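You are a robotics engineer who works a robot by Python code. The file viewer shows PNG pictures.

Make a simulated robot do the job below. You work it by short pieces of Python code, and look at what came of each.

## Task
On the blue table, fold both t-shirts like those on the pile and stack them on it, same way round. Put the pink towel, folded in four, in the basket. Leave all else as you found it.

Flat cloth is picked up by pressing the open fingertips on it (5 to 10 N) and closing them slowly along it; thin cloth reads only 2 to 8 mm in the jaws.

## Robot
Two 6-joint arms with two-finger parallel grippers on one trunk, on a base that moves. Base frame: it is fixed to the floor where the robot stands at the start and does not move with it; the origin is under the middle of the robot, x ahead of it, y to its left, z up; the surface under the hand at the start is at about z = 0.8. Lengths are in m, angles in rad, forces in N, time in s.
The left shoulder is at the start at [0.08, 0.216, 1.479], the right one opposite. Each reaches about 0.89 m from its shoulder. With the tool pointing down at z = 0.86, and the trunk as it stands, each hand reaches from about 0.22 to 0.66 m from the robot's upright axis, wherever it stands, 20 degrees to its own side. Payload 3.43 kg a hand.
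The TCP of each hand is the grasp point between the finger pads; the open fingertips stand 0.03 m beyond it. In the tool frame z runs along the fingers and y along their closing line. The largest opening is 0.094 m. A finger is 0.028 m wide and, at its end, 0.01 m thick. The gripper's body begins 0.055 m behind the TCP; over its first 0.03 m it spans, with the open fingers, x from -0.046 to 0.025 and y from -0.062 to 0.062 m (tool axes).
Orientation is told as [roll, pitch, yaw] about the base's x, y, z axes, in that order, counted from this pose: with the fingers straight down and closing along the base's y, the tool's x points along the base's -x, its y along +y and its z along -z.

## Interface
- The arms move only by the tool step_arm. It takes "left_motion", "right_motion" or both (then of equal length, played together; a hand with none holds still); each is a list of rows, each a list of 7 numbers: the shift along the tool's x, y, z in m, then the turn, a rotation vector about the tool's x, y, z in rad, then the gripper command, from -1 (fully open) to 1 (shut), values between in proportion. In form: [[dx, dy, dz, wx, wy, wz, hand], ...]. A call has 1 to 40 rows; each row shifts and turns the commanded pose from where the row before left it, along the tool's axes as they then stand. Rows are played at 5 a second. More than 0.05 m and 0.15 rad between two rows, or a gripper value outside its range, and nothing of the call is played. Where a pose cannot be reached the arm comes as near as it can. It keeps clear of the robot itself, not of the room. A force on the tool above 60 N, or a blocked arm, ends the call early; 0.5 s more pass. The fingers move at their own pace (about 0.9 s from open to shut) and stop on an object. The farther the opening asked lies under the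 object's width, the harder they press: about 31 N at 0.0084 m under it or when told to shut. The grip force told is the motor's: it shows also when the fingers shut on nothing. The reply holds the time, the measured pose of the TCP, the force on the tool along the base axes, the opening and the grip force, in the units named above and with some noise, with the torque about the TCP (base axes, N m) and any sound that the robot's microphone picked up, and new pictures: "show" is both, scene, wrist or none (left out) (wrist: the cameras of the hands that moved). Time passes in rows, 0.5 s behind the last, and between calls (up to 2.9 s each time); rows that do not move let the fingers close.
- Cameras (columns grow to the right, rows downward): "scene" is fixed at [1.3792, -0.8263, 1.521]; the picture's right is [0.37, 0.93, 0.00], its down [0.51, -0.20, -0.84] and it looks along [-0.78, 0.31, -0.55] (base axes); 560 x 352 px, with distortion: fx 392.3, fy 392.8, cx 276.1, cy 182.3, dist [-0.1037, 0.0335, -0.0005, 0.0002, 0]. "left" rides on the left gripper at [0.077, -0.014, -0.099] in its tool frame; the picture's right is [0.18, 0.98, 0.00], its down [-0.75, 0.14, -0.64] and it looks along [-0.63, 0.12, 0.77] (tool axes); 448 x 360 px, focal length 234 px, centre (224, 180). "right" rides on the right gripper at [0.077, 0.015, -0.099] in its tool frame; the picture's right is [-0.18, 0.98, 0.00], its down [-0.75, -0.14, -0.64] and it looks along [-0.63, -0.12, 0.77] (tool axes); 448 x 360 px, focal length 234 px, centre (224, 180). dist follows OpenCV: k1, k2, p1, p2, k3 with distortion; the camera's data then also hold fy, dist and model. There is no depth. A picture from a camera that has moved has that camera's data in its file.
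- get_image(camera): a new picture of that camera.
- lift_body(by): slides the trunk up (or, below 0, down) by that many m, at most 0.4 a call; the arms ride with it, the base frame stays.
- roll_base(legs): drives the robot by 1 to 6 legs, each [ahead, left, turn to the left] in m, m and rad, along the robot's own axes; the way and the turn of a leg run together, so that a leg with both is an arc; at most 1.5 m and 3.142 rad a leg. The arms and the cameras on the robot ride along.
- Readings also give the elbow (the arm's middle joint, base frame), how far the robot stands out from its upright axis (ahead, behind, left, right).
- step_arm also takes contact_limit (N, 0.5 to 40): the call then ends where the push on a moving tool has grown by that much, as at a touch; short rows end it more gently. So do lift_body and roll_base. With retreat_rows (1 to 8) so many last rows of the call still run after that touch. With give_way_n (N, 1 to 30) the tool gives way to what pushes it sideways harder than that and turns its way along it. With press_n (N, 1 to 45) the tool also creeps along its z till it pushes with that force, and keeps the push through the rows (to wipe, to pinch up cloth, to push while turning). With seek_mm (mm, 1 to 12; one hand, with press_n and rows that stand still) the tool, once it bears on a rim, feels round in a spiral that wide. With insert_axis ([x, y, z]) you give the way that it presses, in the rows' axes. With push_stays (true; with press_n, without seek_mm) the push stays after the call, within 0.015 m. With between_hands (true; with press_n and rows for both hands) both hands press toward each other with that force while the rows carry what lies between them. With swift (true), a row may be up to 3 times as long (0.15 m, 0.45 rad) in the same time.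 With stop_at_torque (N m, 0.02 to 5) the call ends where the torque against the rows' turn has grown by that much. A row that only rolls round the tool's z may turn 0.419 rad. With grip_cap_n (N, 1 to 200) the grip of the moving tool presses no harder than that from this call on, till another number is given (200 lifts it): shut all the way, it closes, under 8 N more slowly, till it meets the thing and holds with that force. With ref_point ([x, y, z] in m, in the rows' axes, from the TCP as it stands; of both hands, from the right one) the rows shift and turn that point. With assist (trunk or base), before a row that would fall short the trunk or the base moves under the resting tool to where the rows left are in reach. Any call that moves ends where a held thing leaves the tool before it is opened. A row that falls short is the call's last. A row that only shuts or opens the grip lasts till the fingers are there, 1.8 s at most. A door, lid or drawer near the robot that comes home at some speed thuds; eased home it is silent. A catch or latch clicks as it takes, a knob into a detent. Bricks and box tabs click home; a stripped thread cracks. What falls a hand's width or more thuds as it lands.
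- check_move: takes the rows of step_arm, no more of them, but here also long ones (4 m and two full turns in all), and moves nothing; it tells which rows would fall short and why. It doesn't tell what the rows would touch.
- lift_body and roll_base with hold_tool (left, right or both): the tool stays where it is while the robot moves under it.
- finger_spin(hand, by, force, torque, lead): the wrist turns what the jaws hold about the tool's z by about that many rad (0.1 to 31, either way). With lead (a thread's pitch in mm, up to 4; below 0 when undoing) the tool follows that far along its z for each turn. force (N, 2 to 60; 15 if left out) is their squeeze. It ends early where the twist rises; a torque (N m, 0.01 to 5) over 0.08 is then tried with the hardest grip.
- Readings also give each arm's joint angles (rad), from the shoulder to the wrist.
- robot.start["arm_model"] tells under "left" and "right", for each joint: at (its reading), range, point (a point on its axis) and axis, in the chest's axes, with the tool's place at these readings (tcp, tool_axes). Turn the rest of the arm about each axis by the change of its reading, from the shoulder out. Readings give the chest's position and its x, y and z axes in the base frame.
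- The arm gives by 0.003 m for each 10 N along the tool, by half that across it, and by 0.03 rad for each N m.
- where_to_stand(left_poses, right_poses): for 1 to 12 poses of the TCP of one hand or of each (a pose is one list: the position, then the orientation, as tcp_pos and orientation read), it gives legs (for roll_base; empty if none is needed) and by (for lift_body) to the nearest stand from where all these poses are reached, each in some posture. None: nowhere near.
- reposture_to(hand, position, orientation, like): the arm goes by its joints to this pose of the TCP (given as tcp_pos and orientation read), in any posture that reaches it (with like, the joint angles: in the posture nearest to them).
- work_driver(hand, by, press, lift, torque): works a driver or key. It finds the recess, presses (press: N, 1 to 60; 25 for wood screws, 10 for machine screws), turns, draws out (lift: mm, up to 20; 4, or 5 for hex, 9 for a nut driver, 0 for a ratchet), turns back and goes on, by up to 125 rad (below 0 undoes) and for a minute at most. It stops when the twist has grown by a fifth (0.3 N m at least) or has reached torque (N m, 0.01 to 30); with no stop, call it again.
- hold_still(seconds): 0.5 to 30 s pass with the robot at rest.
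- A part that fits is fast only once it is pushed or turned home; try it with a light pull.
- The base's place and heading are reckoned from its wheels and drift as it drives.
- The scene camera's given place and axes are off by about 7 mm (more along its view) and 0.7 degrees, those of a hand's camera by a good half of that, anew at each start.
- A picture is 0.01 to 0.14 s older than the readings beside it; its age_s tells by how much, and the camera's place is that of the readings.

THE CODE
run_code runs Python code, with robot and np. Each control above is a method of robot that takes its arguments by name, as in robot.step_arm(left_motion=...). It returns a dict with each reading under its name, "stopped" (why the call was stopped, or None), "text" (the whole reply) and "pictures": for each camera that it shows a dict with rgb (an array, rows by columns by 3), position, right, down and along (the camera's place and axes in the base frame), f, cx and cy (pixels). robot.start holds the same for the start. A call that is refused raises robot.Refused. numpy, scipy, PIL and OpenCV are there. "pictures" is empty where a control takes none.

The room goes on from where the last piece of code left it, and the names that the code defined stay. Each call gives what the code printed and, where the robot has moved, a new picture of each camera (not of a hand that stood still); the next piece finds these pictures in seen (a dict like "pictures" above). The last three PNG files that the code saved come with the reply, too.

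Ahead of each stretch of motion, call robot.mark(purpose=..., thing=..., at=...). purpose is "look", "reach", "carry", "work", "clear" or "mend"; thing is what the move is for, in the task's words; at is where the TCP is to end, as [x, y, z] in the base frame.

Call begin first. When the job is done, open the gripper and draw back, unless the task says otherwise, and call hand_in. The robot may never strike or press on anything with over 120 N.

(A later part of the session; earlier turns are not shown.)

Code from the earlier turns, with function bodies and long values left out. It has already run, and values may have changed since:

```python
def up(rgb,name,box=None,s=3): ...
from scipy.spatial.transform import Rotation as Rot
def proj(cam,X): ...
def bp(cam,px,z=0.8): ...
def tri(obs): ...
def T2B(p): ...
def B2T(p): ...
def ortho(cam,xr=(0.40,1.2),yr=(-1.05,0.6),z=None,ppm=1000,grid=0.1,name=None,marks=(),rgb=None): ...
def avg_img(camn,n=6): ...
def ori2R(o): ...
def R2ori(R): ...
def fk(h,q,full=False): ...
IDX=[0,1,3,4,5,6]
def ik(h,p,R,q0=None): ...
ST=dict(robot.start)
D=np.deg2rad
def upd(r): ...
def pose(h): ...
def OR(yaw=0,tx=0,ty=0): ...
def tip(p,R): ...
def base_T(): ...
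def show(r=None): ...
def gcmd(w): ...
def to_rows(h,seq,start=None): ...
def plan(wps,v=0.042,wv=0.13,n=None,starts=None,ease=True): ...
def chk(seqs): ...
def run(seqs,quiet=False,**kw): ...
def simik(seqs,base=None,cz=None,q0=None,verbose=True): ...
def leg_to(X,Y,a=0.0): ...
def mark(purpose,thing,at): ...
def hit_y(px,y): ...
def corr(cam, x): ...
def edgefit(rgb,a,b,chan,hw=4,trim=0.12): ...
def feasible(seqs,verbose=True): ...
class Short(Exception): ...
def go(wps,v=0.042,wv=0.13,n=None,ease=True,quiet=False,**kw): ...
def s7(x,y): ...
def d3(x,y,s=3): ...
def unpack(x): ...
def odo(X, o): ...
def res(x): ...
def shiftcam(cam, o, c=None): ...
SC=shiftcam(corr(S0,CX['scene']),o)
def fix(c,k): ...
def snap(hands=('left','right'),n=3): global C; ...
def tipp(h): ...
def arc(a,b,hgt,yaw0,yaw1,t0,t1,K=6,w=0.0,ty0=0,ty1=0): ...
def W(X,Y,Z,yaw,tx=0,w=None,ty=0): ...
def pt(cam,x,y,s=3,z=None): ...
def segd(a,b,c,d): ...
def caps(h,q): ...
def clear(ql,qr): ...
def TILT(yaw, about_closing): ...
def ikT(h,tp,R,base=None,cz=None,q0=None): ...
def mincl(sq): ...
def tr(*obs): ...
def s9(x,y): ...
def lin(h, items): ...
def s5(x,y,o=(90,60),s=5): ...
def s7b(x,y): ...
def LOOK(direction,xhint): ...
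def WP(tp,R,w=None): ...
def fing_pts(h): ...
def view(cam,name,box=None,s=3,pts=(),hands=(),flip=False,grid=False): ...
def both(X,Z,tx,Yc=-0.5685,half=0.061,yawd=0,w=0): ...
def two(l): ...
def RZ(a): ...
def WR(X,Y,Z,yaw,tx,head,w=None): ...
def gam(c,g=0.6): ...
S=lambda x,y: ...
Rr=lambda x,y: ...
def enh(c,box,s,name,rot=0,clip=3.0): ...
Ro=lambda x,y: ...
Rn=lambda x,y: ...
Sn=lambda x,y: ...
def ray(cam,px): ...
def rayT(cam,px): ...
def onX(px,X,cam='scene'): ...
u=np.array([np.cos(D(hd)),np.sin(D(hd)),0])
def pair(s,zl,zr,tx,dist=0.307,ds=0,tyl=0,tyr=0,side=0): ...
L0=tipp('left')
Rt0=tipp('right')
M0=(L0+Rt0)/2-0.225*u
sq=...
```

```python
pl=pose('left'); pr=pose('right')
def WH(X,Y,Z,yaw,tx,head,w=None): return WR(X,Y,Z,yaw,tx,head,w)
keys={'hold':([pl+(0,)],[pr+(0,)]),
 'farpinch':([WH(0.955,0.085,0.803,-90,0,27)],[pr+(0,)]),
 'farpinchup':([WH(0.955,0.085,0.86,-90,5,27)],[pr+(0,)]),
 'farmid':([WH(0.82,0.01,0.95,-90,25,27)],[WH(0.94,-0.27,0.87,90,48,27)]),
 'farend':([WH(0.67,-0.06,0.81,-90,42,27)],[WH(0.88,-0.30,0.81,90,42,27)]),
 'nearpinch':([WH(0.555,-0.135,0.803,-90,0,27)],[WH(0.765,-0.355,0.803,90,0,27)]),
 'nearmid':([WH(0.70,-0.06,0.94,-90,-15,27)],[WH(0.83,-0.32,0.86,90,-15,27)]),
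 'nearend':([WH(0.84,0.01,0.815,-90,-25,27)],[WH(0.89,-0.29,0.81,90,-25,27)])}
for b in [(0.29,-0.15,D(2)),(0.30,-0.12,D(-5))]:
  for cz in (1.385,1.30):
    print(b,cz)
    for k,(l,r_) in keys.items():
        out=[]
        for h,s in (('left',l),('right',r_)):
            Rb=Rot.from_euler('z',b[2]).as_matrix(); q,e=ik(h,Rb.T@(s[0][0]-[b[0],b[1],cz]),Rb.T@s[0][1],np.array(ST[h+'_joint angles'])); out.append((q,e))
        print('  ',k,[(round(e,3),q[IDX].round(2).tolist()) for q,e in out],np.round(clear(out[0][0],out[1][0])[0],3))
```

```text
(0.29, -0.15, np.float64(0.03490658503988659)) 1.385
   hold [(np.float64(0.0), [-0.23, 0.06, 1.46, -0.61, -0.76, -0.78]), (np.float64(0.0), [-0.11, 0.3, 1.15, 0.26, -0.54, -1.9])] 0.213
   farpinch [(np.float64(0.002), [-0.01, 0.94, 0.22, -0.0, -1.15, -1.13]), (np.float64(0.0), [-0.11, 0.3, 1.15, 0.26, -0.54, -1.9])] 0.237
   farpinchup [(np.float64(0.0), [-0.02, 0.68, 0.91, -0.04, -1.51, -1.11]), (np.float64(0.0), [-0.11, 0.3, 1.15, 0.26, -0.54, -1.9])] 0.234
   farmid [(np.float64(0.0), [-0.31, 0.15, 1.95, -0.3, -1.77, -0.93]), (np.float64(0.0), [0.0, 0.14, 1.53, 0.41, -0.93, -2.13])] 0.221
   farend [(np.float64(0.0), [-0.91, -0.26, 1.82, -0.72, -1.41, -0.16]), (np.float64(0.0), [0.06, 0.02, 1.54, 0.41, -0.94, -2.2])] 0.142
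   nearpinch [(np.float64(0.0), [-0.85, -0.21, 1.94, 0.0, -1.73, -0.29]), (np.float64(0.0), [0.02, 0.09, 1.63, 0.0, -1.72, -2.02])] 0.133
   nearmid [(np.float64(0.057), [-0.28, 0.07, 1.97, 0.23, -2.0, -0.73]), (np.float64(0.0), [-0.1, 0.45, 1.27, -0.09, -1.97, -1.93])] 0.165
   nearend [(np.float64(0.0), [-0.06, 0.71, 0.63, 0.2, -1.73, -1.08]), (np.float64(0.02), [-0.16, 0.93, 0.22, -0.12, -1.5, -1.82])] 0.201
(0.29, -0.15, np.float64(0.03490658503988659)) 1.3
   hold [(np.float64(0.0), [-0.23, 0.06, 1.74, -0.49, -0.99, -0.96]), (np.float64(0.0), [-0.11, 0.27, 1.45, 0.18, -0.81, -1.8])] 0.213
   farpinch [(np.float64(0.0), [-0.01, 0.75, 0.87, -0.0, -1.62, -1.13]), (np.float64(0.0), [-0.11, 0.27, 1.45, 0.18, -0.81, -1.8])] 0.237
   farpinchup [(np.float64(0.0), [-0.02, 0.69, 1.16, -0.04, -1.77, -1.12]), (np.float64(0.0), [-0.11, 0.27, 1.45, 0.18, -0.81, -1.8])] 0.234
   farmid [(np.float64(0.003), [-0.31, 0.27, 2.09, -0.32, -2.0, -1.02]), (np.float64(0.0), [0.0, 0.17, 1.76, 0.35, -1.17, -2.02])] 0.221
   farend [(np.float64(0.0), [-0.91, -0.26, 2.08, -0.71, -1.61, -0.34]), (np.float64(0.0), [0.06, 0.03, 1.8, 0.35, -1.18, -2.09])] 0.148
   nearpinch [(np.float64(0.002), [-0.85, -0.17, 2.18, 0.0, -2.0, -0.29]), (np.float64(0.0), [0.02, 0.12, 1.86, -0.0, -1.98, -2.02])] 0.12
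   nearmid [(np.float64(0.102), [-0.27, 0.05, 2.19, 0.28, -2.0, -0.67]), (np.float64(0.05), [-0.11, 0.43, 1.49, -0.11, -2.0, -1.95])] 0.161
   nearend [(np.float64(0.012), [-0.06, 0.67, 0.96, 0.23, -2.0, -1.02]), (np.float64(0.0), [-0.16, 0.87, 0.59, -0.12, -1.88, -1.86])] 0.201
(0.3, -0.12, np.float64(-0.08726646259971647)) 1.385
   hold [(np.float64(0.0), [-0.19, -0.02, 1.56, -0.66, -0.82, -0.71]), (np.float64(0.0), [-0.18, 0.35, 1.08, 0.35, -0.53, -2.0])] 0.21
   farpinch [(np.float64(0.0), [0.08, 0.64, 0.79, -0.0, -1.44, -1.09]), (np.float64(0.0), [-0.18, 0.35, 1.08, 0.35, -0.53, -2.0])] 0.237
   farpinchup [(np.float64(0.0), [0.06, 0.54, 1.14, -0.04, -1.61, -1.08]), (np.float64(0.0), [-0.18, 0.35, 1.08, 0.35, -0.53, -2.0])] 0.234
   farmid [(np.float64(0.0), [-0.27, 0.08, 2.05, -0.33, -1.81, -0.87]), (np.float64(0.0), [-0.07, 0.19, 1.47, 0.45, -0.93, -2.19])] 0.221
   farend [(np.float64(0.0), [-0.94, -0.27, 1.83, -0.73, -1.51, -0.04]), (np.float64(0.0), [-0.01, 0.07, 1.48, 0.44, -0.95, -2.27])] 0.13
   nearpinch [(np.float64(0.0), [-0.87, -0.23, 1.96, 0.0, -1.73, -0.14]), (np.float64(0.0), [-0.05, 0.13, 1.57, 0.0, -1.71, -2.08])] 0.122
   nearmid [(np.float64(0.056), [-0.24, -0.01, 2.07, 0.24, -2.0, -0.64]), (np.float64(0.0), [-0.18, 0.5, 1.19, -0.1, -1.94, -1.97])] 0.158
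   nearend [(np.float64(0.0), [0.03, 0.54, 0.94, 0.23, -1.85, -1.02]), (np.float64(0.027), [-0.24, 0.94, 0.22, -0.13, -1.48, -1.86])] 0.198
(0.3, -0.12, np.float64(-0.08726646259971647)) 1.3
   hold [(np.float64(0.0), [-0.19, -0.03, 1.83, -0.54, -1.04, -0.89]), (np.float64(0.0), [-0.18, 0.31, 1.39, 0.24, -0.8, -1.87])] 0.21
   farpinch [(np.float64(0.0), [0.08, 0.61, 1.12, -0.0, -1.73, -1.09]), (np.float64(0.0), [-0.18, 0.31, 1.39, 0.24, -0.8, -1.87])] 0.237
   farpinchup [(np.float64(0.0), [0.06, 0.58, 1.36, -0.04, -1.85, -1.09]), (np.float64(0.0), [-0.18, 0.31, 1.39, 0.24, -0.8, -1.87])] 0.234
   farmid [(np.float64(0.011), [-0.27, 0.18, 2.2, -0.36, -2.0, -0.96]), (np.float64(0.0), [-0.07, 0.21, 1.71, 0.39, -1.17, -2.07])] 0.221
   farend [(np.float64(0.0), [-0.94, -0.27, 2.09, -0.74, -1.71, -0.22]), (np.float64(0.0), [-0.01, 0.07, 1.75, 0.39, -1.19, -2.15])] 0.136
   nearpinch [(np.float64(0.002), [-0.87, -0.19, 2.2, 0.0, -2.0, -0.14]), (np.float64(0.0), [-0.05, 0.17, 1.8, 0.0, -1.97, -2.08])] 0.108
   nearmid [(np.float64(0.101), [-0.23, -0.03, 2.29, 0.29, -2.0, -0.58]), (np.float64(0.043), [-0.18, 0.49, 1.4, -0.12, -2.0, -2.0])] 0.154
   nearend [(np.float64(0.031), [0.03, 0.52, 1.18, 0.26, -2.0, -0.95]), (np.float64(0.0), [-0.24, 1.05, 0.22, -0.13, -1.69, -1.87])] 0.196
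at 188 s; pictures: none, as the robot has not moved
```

```python
mark('reach','yellow t-shirt far sleeve',(0.95,0.08,0.84))
r=upd(robot.roll_base(legs=[leg_to(0.292,-0.125,D(-3))],hold_tool='both')); show(r)
snap(n=4)
view('scene','s.png',box=(190,100,470,340),s=4.5,hands=('left','right'))
ortho(C['scene'],name='o.png',xr=(0.44,1.1),yr=(-0.5,0.3),ppm=1400)
```

```text
left tcp [0.8925 0.0285 0.8528] tip [0.9154 0.0353 0.8347] z [ 0.76  0.23 -0.6 ] y [0.58 0.17 0.8 ] F [-0.5 -0.3 -0.4] w 0.004 g 6.3 q [-0.2   0.02  0.    1.52 -0.63 -0.81 -0.74]
right tcp [ 0.9791 -0.267   0.8493] tip [ 1.0022 -0.2603  0.8313] z [ 0.77  0.22 -0.6 ] y [-0.57 -0.17 -0.8 ] F [-0.5 -1.5  0.2] w 0.0026 g 30.6 q [-0.16  0.35  0.    1.08  0.33 -0.53 -1.98]
t 193.1 base [ 0.2932 -0.1305 -0.078 ] chest z 1.3845 stopped None
at 193 s; pictures: scene, right, left, s.png, o.png
```

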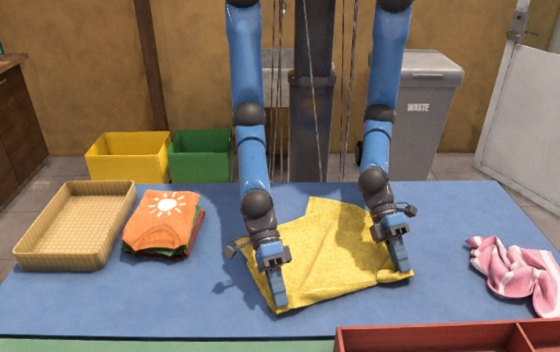

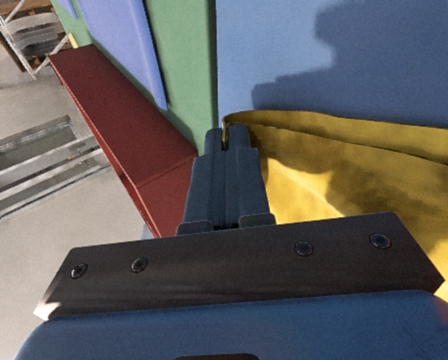

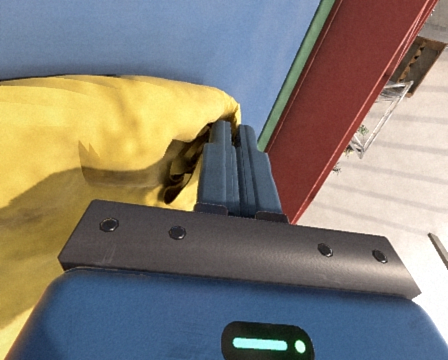

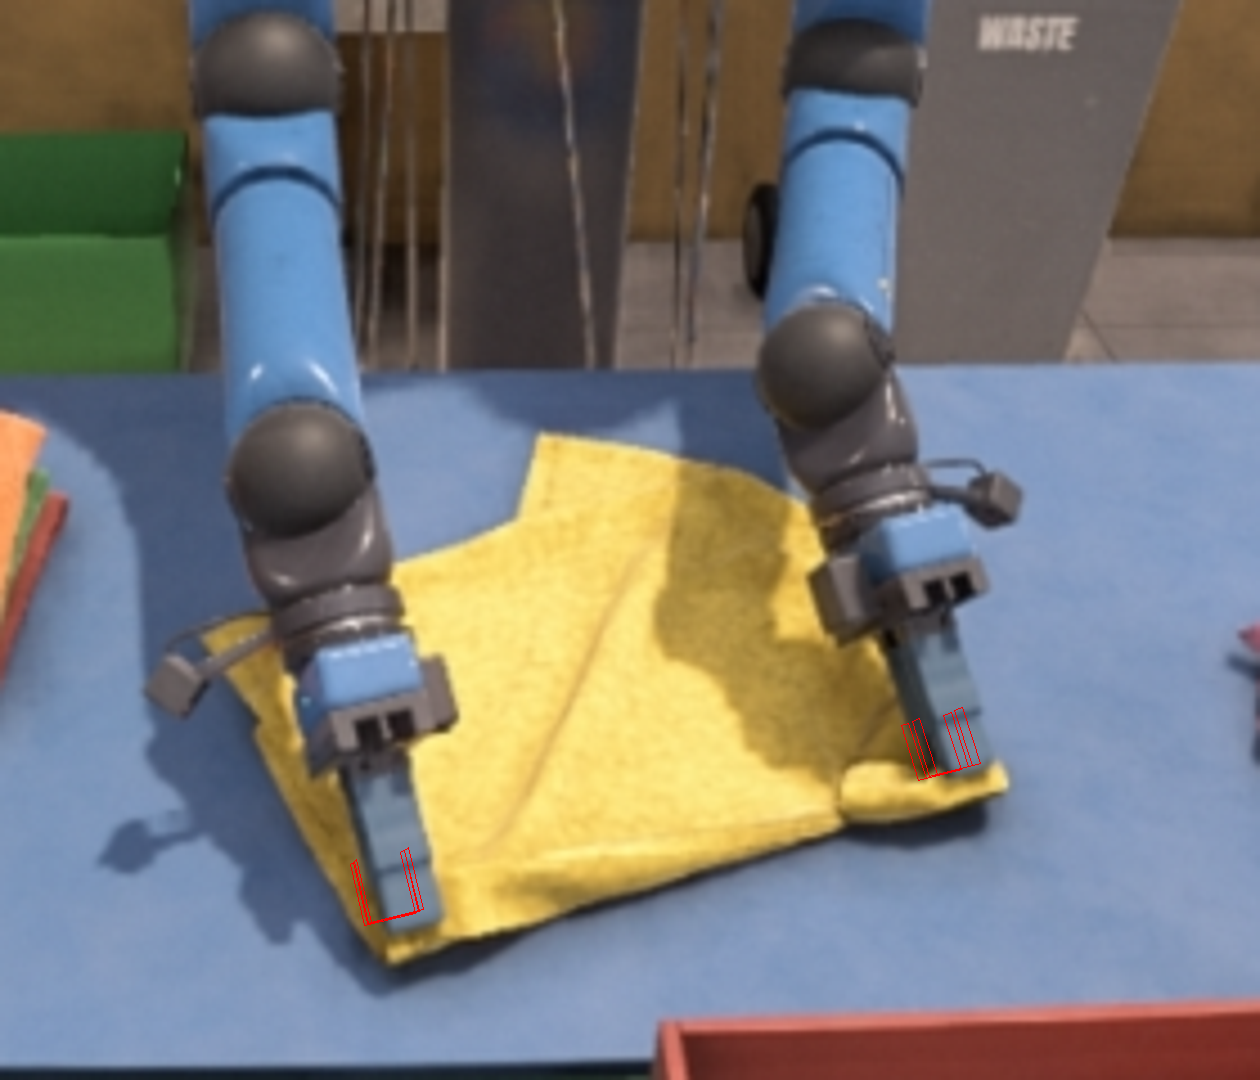

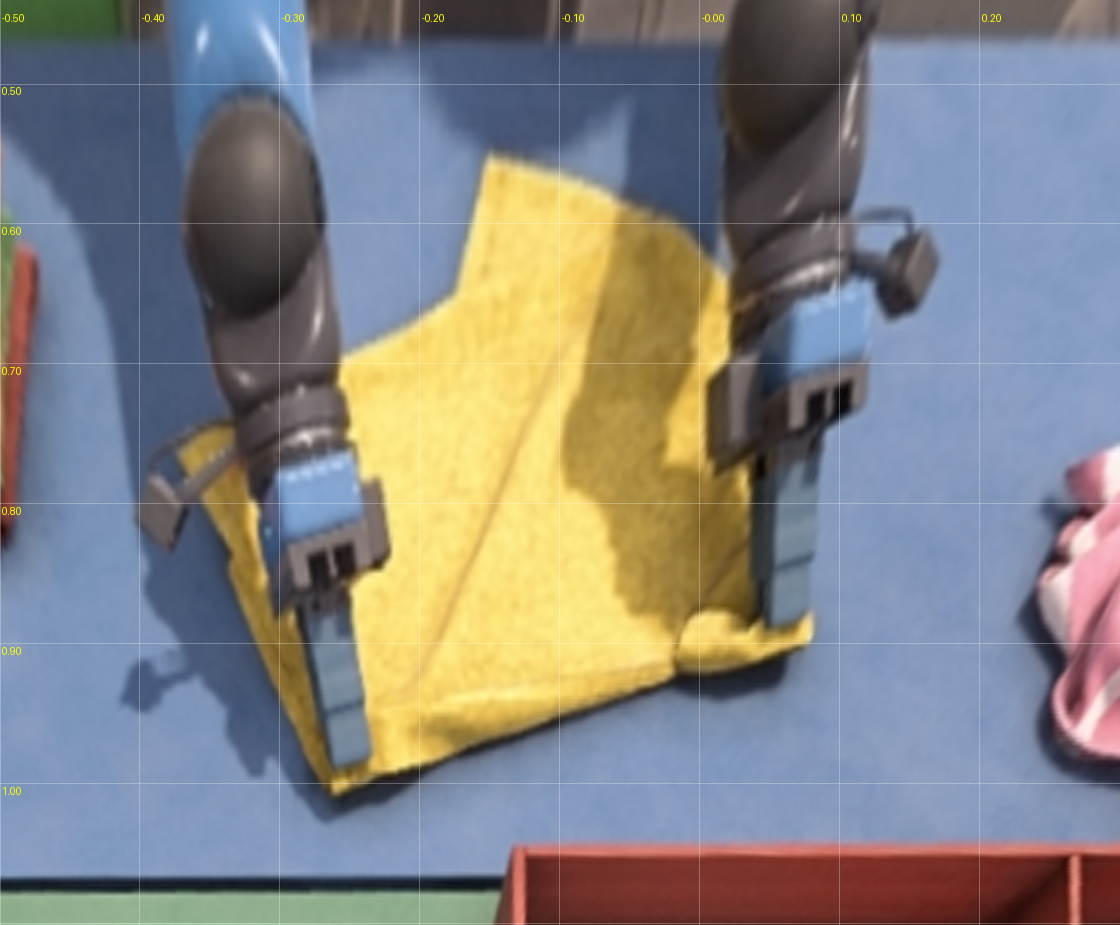

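```python
from scipy.optimize import least_squares
SC0=dict(SC); DRIFT=np.zeros(3); PIV=np.array([0.76,-0.12,0])
def true_of(Pq,dr=None):
    dr=DRIFT if dr is None else dr
    return Rot.from_euler('z',dr[2]).as_matrix()@(np.asarray(Pq,float)-PIV)+PIV+[dr[0],dr[1],0]
def odo_of(Pq,dr=None):
    dr=DRIFT if dr is None else dr
    return Rot.from_euler('z',-dr[2]).as_matrix()@(np.asarray(Pq,float)-PIV-[dr[0],dr[1],0])+PIV
def setdrift(dr):
    global SC,DRIFT
    DRIFT=np.array(dr,float); Rz=Rot.from_euler('z',-dr[2]).as_matrix()
    SC=dict(SC0); SC['position']=T2B(odo_of(B2T(SC0['position'])))
    for k in('right','down','along'): SC[k]=Rz@np.asarray(SC0[k])
    if 'scene' in C: C['scene']=fix(C['scene'],'scene')
def regfit(scn=(),edges=(),pairs=()):
    """scn: (odom point, scene px); edges: (odom point, true X); pairs: (odom point,true point)"""
    def res(x):
        r=[]
        for Pq,px in scn: r+=list((proj(SC0,T2B(true_of(Pq,x)))[0]-px)*0.0023)
        for Pq,X in edges: r.append(true_of(Pq,x)[0]-X)
        for Pq,Q in pairs: r+=list((true_of(Pq,x)-Q)[:2])
        r.append((x[2]-DRIFT[2])*0.02)
        return np.array(r)
    s=least_squares(res,DRIFT); print(s.x.round(4),s.fun.round(4)); return s.x
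view('scene','s.png',box=(255,275,305,325),s=14,hands=('right',))
view('scene','s2.png',box=(380,240,430,290),s=14,hands=('left',))
el=[pt('left',334,0,1),pt('left',259,150,1)]; er=[pt('right',217,0,1),pt('right',218,118,1)]; print(el,er)
up(C['left']['rgb'],'l.png',s=3)
```

```text
[array([1.09892475, 0.17729329, 0.803     ]), array([ 1.07921532, -0.00462412,  0.803     ])] [array([ 1.0499795 , -0.32173021,  0.803     ]), array([ 1.05301007, -0.23823065,  0.803     ])]
at 193 s; pictures: s.png, s2.png, l.png
```

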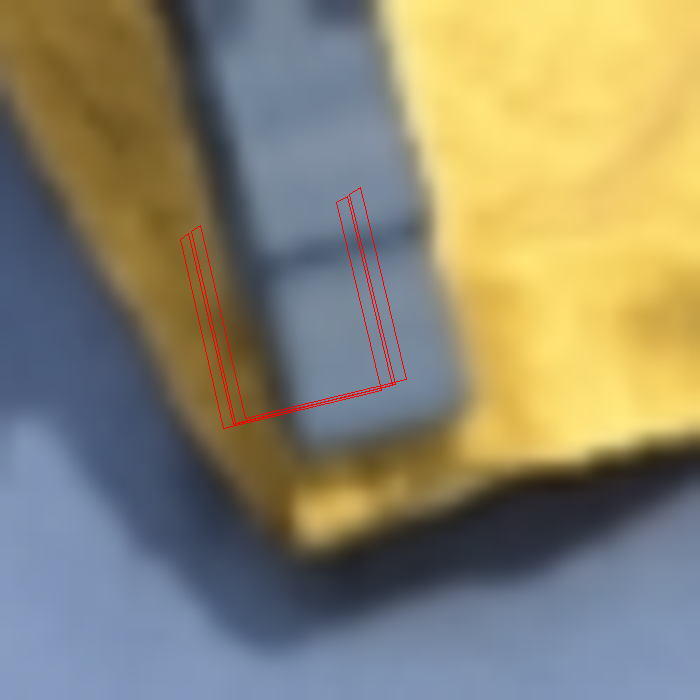

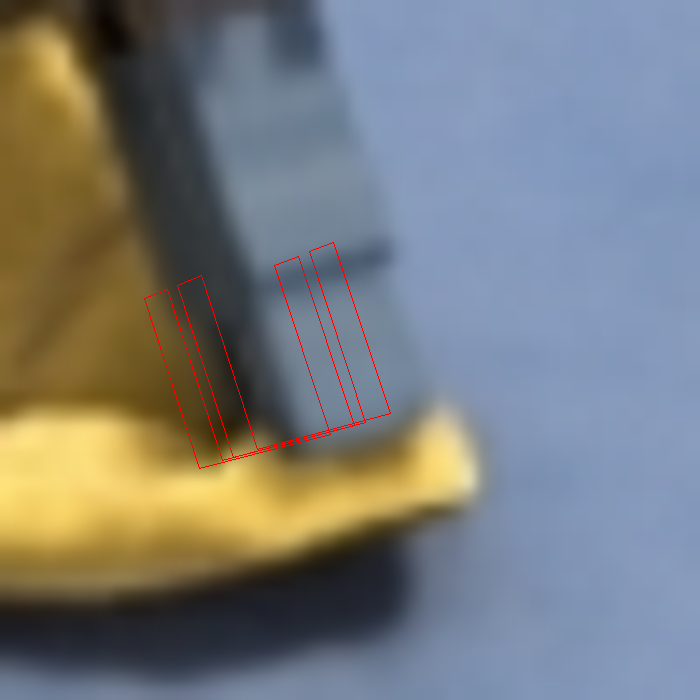

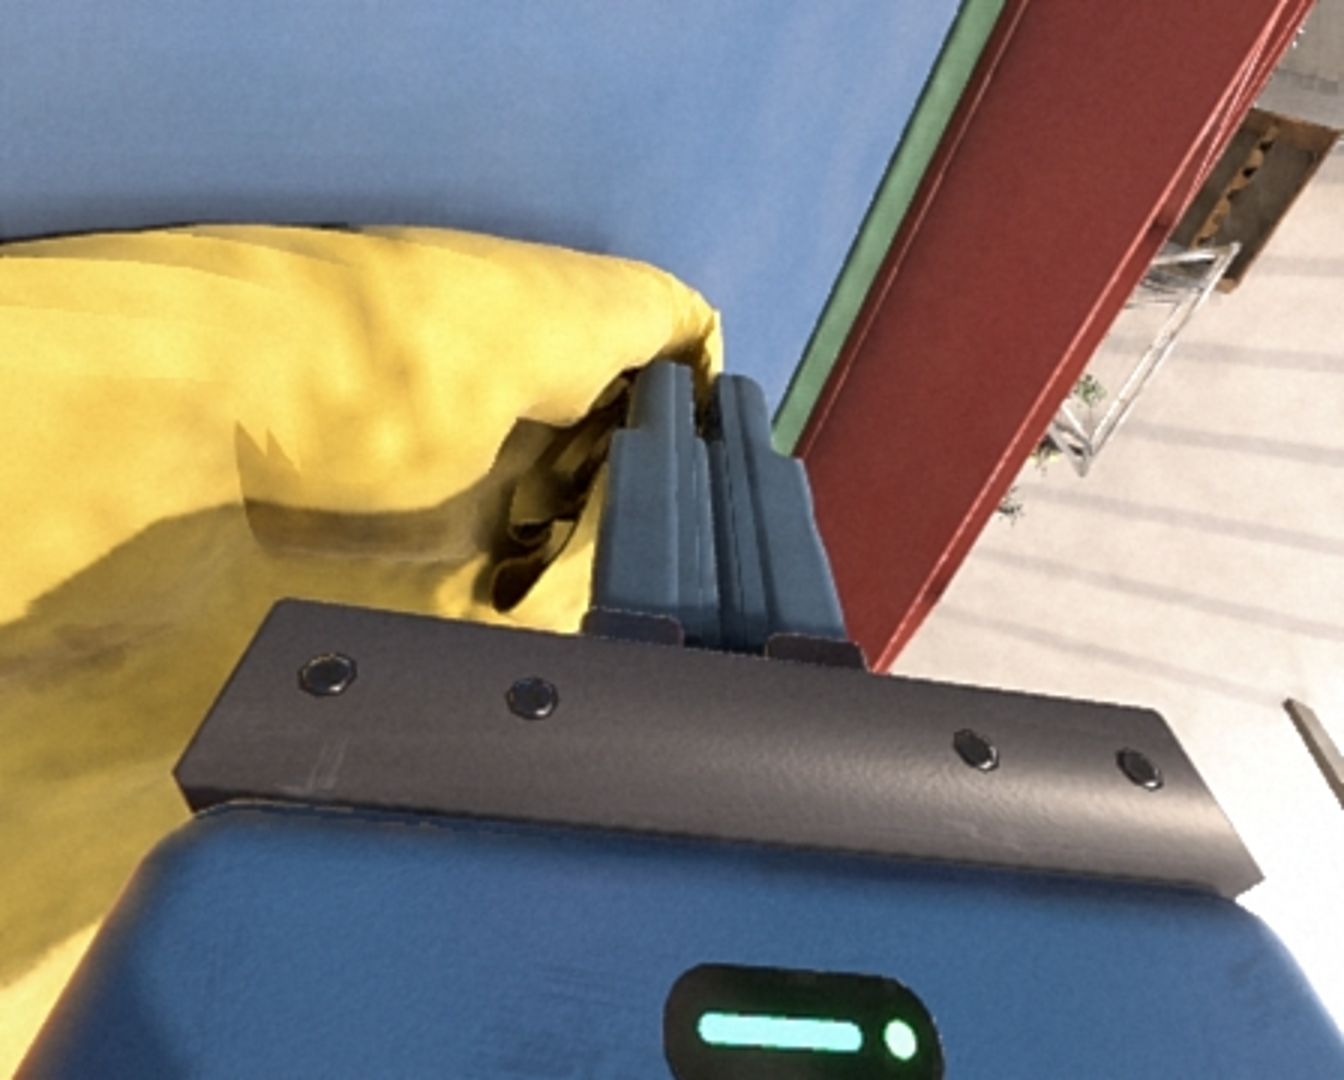

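```python
def upper_tip(h):
    p,R=pose(h); y=R[:,1]*np.sign(R[2,1]); return tipp(h)+y*(0.01+ST[h+'_gripper_width']/2)
scn=[(upper_tip('right'),(255+388/14,275+432/14)),(upper_tip('left'),(380+362/14,240+442/14))]
edges=[(pt('left',960,0,3,0.8),1.067),(pt('left',775,430,3,0.8),1.067),(pt('right',218,0,1,0.8),1.068),(pt('right',219,118,1,0.8),1.068)]
print(edges)
setdrift(regfit(scn,edges))
c=C['scene']
def PO(x,y,ppm=1400,x0=0.44,y0=-0.5): return odo_of([x0+y/ppm,y0+x/ppm,0.803])
feat=dict(nh=PO(181,455),ns_top=PO(490,155),ns_bot=PO(456,295),nsh=PO(675,215),seam=PO(345,355))
print({k:v.round(3) for k,v in feat.items()})
```

```text
[(array([1.06597616, 0.1641616 , 0.8       ]), 1.067), (array([1.07415652, 0.00419927, 0.8       ]), 1.067), (array([ 1.05310083, -0.32056668,  0.8       ]), 1.068), (array([ 1.05570526, -0.23514874,  0.8       ]), 1.068)]
[0.0058 0.0007 0.0333] [-0.0001  0.0031  0.0001 -0.0017 -0.0048  0.0087 -0.0026 -0.0028  0.0007]
{'nh': array([ 0.751, -0.371,  0.803]), 'ns_top': array([ 0.544, -0.144,  0.803]), 'ns_bot': array([ 0.643, -0.171,  0.803]), 'nsh': array([ 0.591, -0.013,  0.803]), 'seam': array([ 0.683, -0.252,  0.803])}
at 193 s; pictures: none, as the robot has not moved
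```

```python
sq=plan({'left':[WH(0.935,0.046,0.835,-90,30,4,0),WH(0.955,0.054,0.812,-90,2,-10,0)]},0.03,0.13)
print(len(sq['left']),feasible(sq)); simik(sq)
mark('work','yellow t-shirt far sleeve',(0.955,0.054,0.842))
if feasible(sq): run(sq)
snap(hands=('left',),n=4)
view('scene','s.png',box=(310,170,460,300),s=7)
view('left','l.png',s=3)
```

```text
10 True
left n 10 maxerr 0.0000 at 0 maxdq [0.05 0.1  0.16 0.17 0.1  0.2 ] qmin [-0.16  0.03  0.83 -0.51 -1.44 -1.7 ] qmax [ 0.04  0.64  1.55  0.   -0.84 -0.88]
left tcp [0.9543 0.0548 0.842 ] tip [0.9553 0.0545 0.812 ] z [ 0.03 -0.01 -1.  ] y [ 0.98 -0.17  0.03] F [ 1.2 -0.7 -1. ] w 0.004 g 6.7 q [ 0.03  0.64  0.    0.83  0.01 -1.44 -1.7 ]
right tcp [ 0.9793 -0.2668  0.8492] tip [ 1.0023 -0.2601  0.8312] z [ 0.77  0.22 -0.6 ] y [-0.58 -0.17 -0.8 ] F [-0.  -1.3  0.1] w 0.0026 g 30.5 q [-0.16  0.35  0.    1.08  0.33 -0.53 -1.98]
t 195.6 base [ 0.2932 -0.1305 -0.078 ] chest z 1.3845 stopped None
>> ["left joints allow a turn about the tool's z of: [1.222, -4.712]"]
at 196 s; pictures: scene, left, s.png, l.png
```

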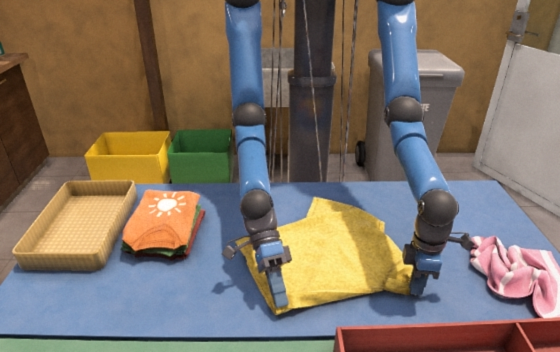

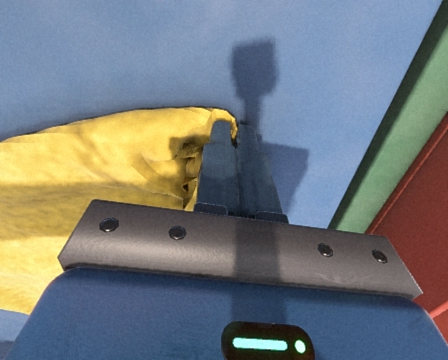

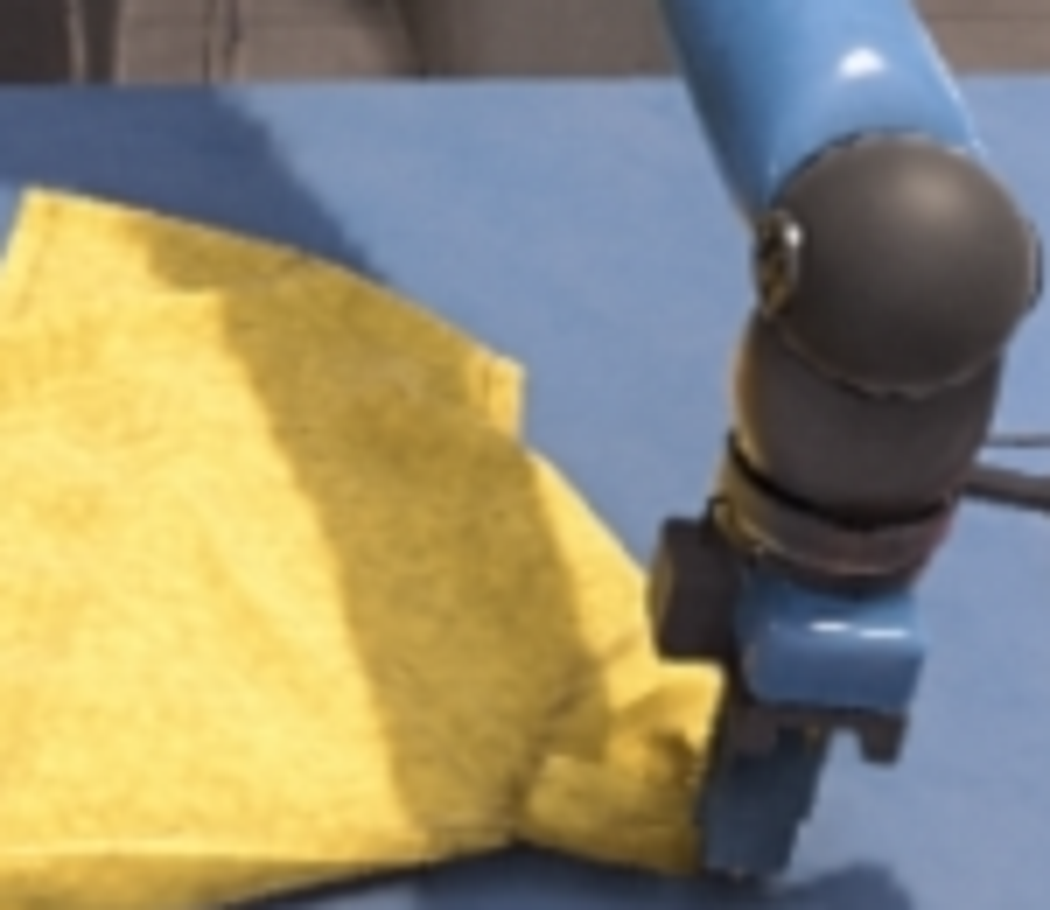

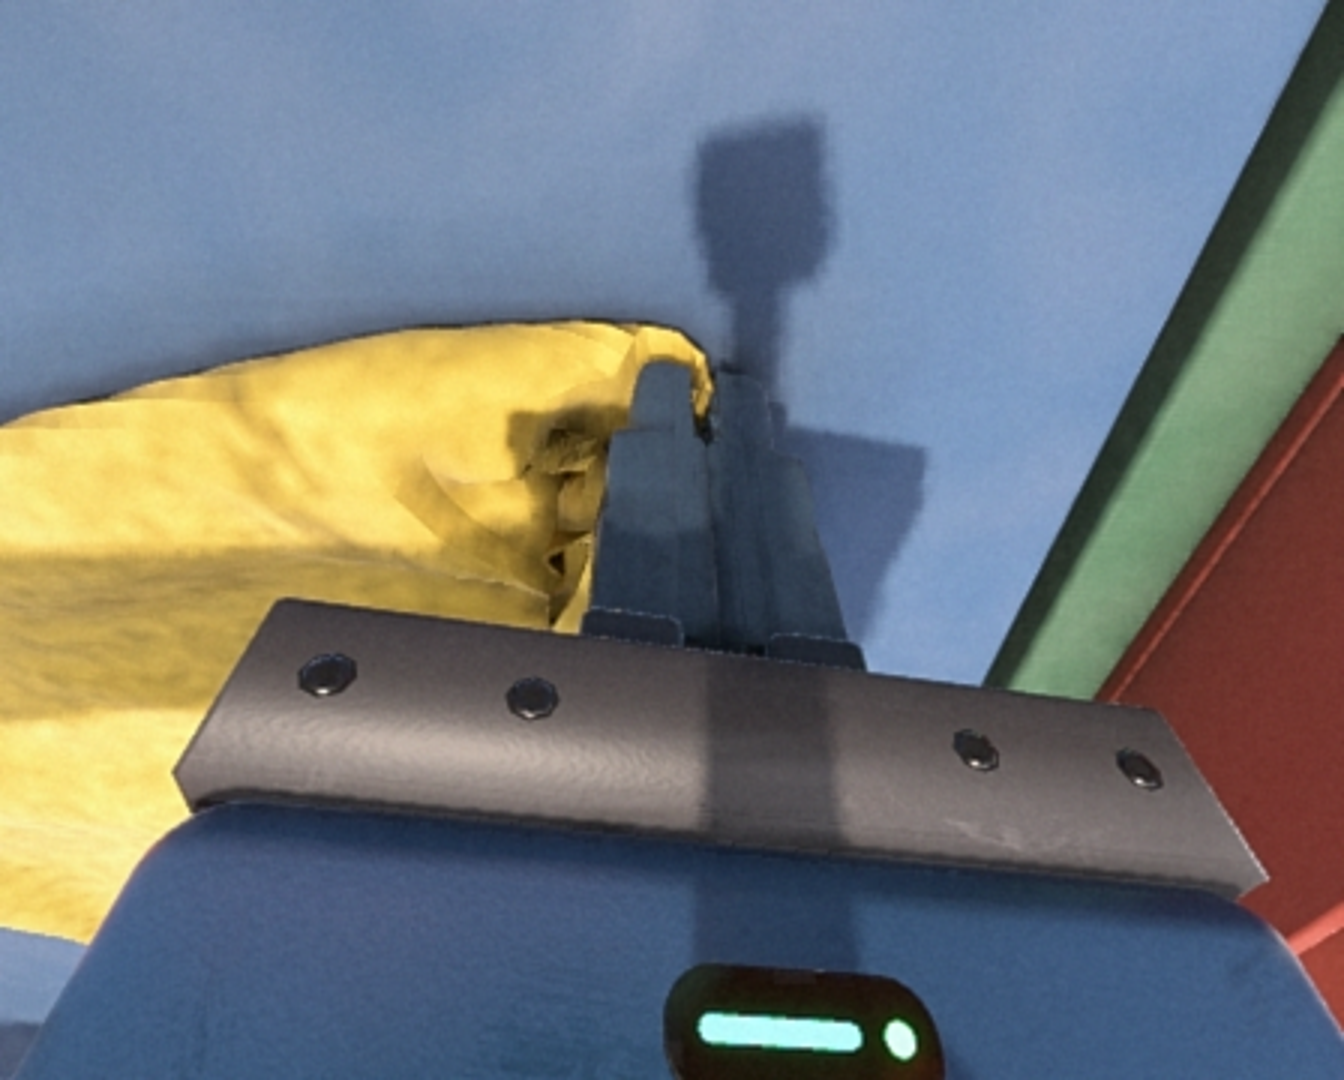

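```python
snap(hands=('left',),n=8)
def hc(c,lo=90,g=2.2):
    c=dict(c); a=np.asarray(c['rgb']).astype(float); c['rgb']=255*(a/255.)**g; return c
def shirtmarks(o,ang,L=0.405,Wd=0.30):
    a=np.array([np.cos(D(ang)),np.sin(D(ang)),0]); c=np.array([a[1],-a[0],0])
    pts=[(0,0),(0,Wd),(0.27,0),(0.27,Wd),(L-0.02,0),(L-0.02,Wd),(L,Wd/2-0.055),(L,Wd/2+0.055)]
    return [o+p*a+q*c for p,q in pts]
ms=shirtmarks(np.array([0.751,-0.365,0.803]),114)
ortho(hc(C['scene']),name='o.png',xr=(0.5,1.06),yr=(-0.42,0.2),ppm=1900,marks=ms,grid=0.05)
ortho(hc(C['left']),name='l.png',xr=(0.7,1.03),yr=(-0.15,0.18),ppm=3000,marks=ms,grid=0.05,z=0.805)
```

```text
at 196 s; pictures: o.png, l.png
```

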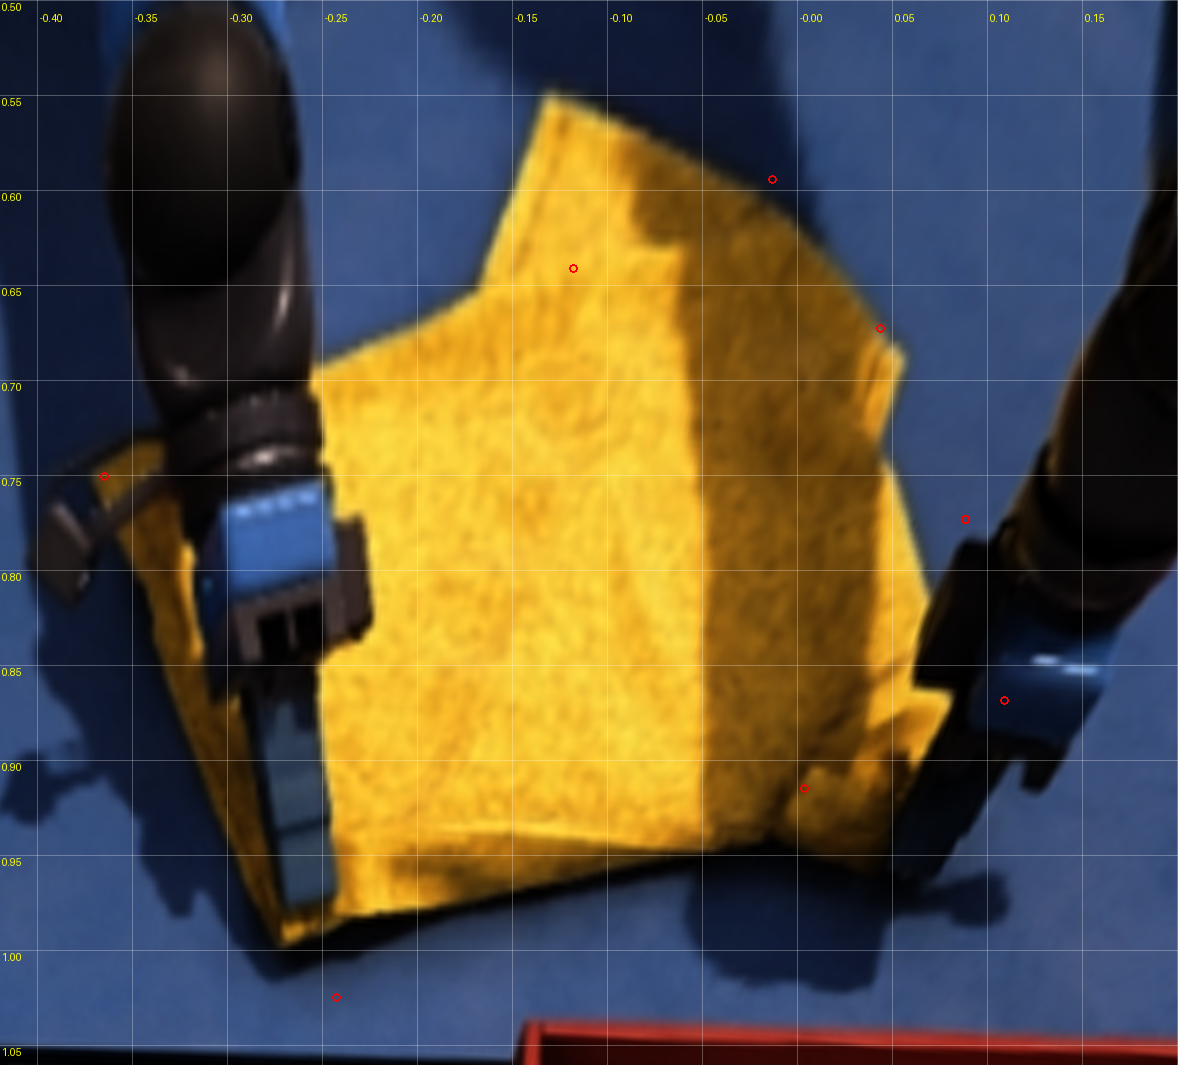

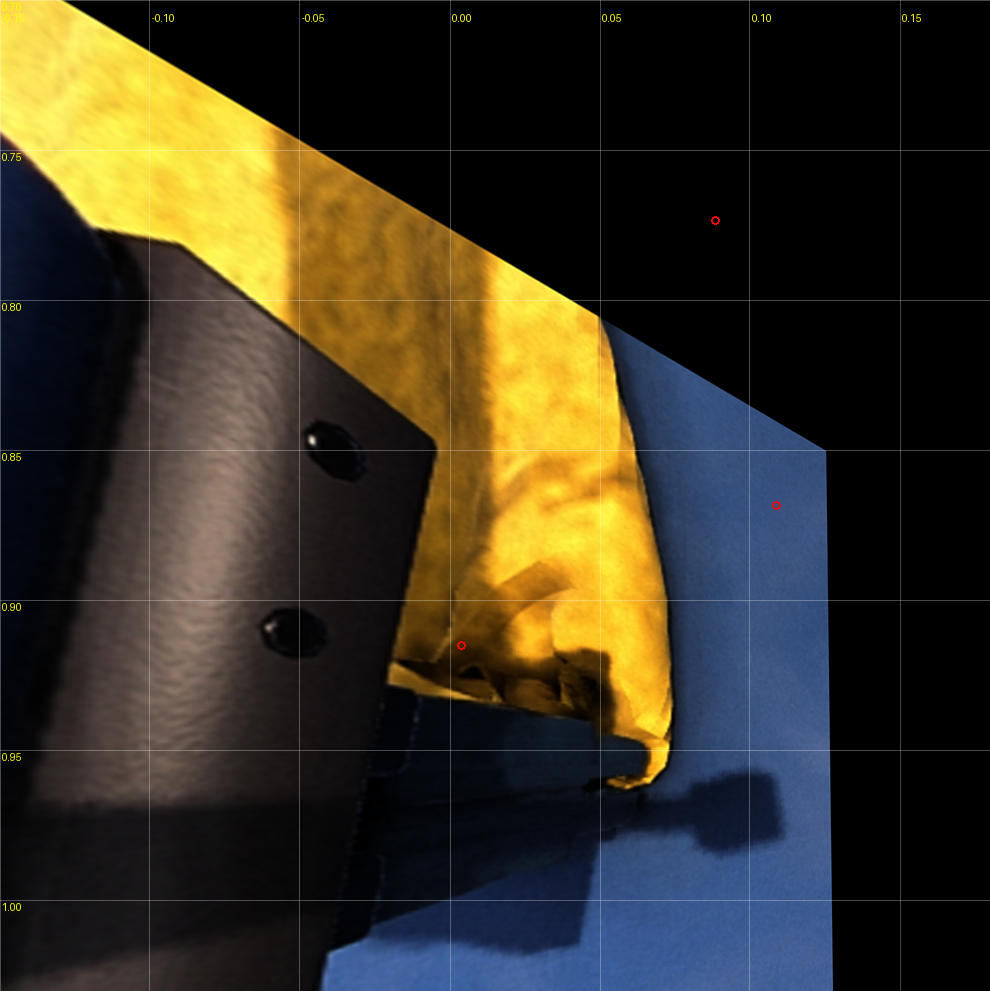

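```python
sq=plan({'left':[WH(0.957,0.054,0.812,-90,2,-10,0.012),WH(0.962,0.056,0.822,-90,3,-10,0.026),WH(0.95,0.075,0.875,-90,6,-2,0.034),WH(0.93,0.10,0.90,-90,8,10,0.034)]},0.025,0.13)
print(len(sq['left']),feasible(sq)); simik(sq)
p,R=pose('left')
sq['left']=[(p,R,0.012),(p,R,0.016)]+[(a,b,max(w,0.018)) for a,b,w in sq['left']]
mark('mend','yellow t-shirt far sleeve',(0.93,0.10,0.93))
if feasible(sq): run(sq)
snap(hands=('left',),n=6)
view(hc(C['scene'],g=1.8),'s.png',box=(310,170,460,310),s=7)
view(hc(C['left'],g=1.6),'l.png',s=3)
```

```text
7 True
left n 7 maxerr 0.0000 at 3 maxdq [0.02 0.04 0.13 0.01 0.07 0.08] qmin [ 0.04  0.46  0.82 -0.02 -1.73 -1.71] qmax [ 0.11  0.65  1.41  0.01 -1.43 -1.43]
left tcp [0.9256 0.0985 0.9297] tip [0.9298 0.0994 0.9   ] z [ 0.14  0.03 -0.99] y [0.97 0.18 0.14] F [ 0.6 -0.6 -2.1] w 0.034 g 0.1 q [ 0.1   0.45  0.    1.42 -0.03 -1.73 -1.42]
right tcp [ 0.9795 -0.2669  0.849 ] tip [ 1.0026 -0.2602  0.831 ] z [ 0.77  0.22 -0.6 ] y [-0.58 -0.17 -0.8 ] F [-0.1 -1.7 -0.1] w 0.0026 g 30.9 q [-0.16  0.35  0.    1.08  0.33 -0.53 -1.98]
t 198.1 base [ 0.2932 -0.1305 -0.078 ] chest z 1.3845 stopped None
>> ["left joints allow a turn about the tool's z of: [1.571, -4.363]"]
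at 198 s; pictures: scene, left, s.png, l.png
```

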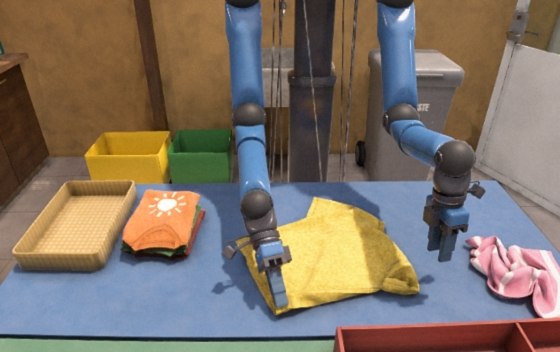

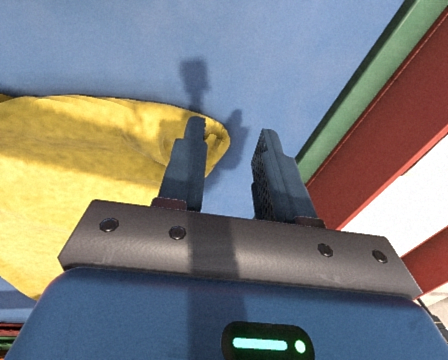

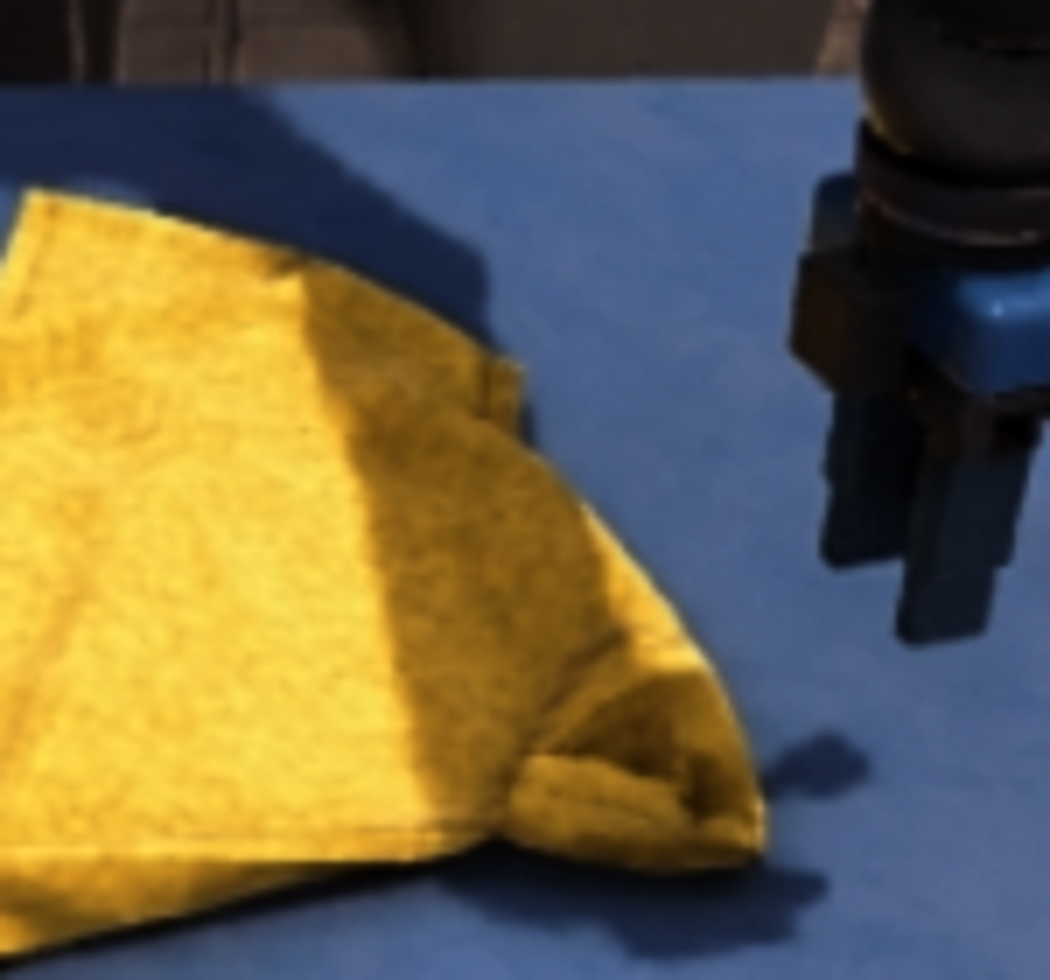

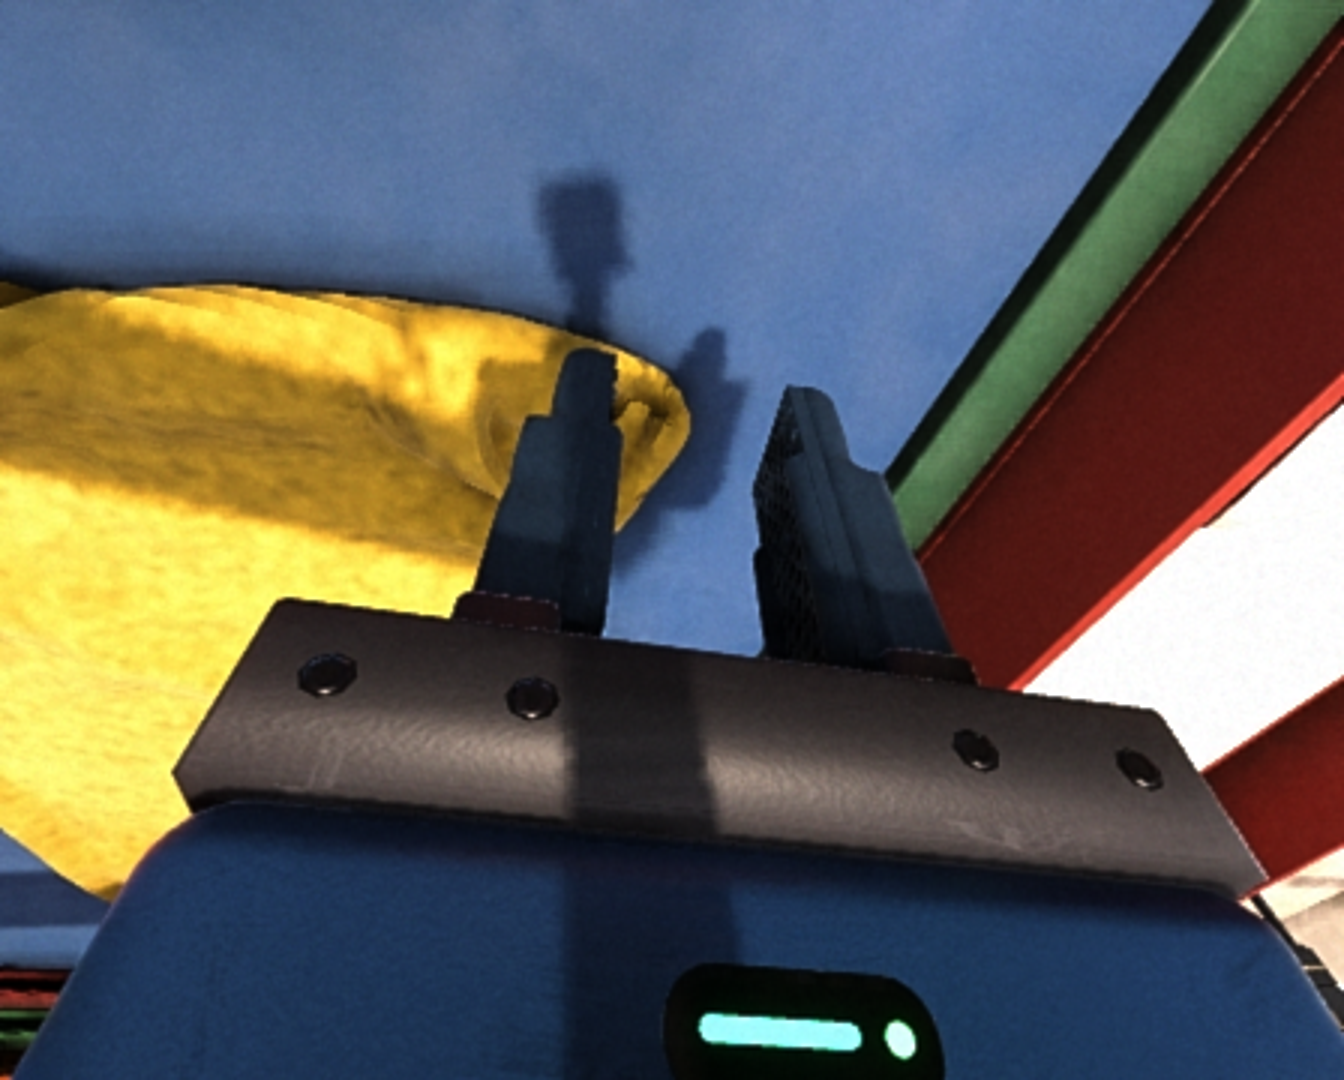

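```python
cl=fix(avg_img('left',12),'left'); cs=fix(avg_img('scene',16),'scene')
enh(cl,(0,70,260,220),5,'l.png',clip=2.5)
enh(cs,(365,225,430,305),14,'s.png',clip=2)
C['left']=cl; C['scene']=cs
```

```text
at 198 s; pictures: l.png, s.png
```

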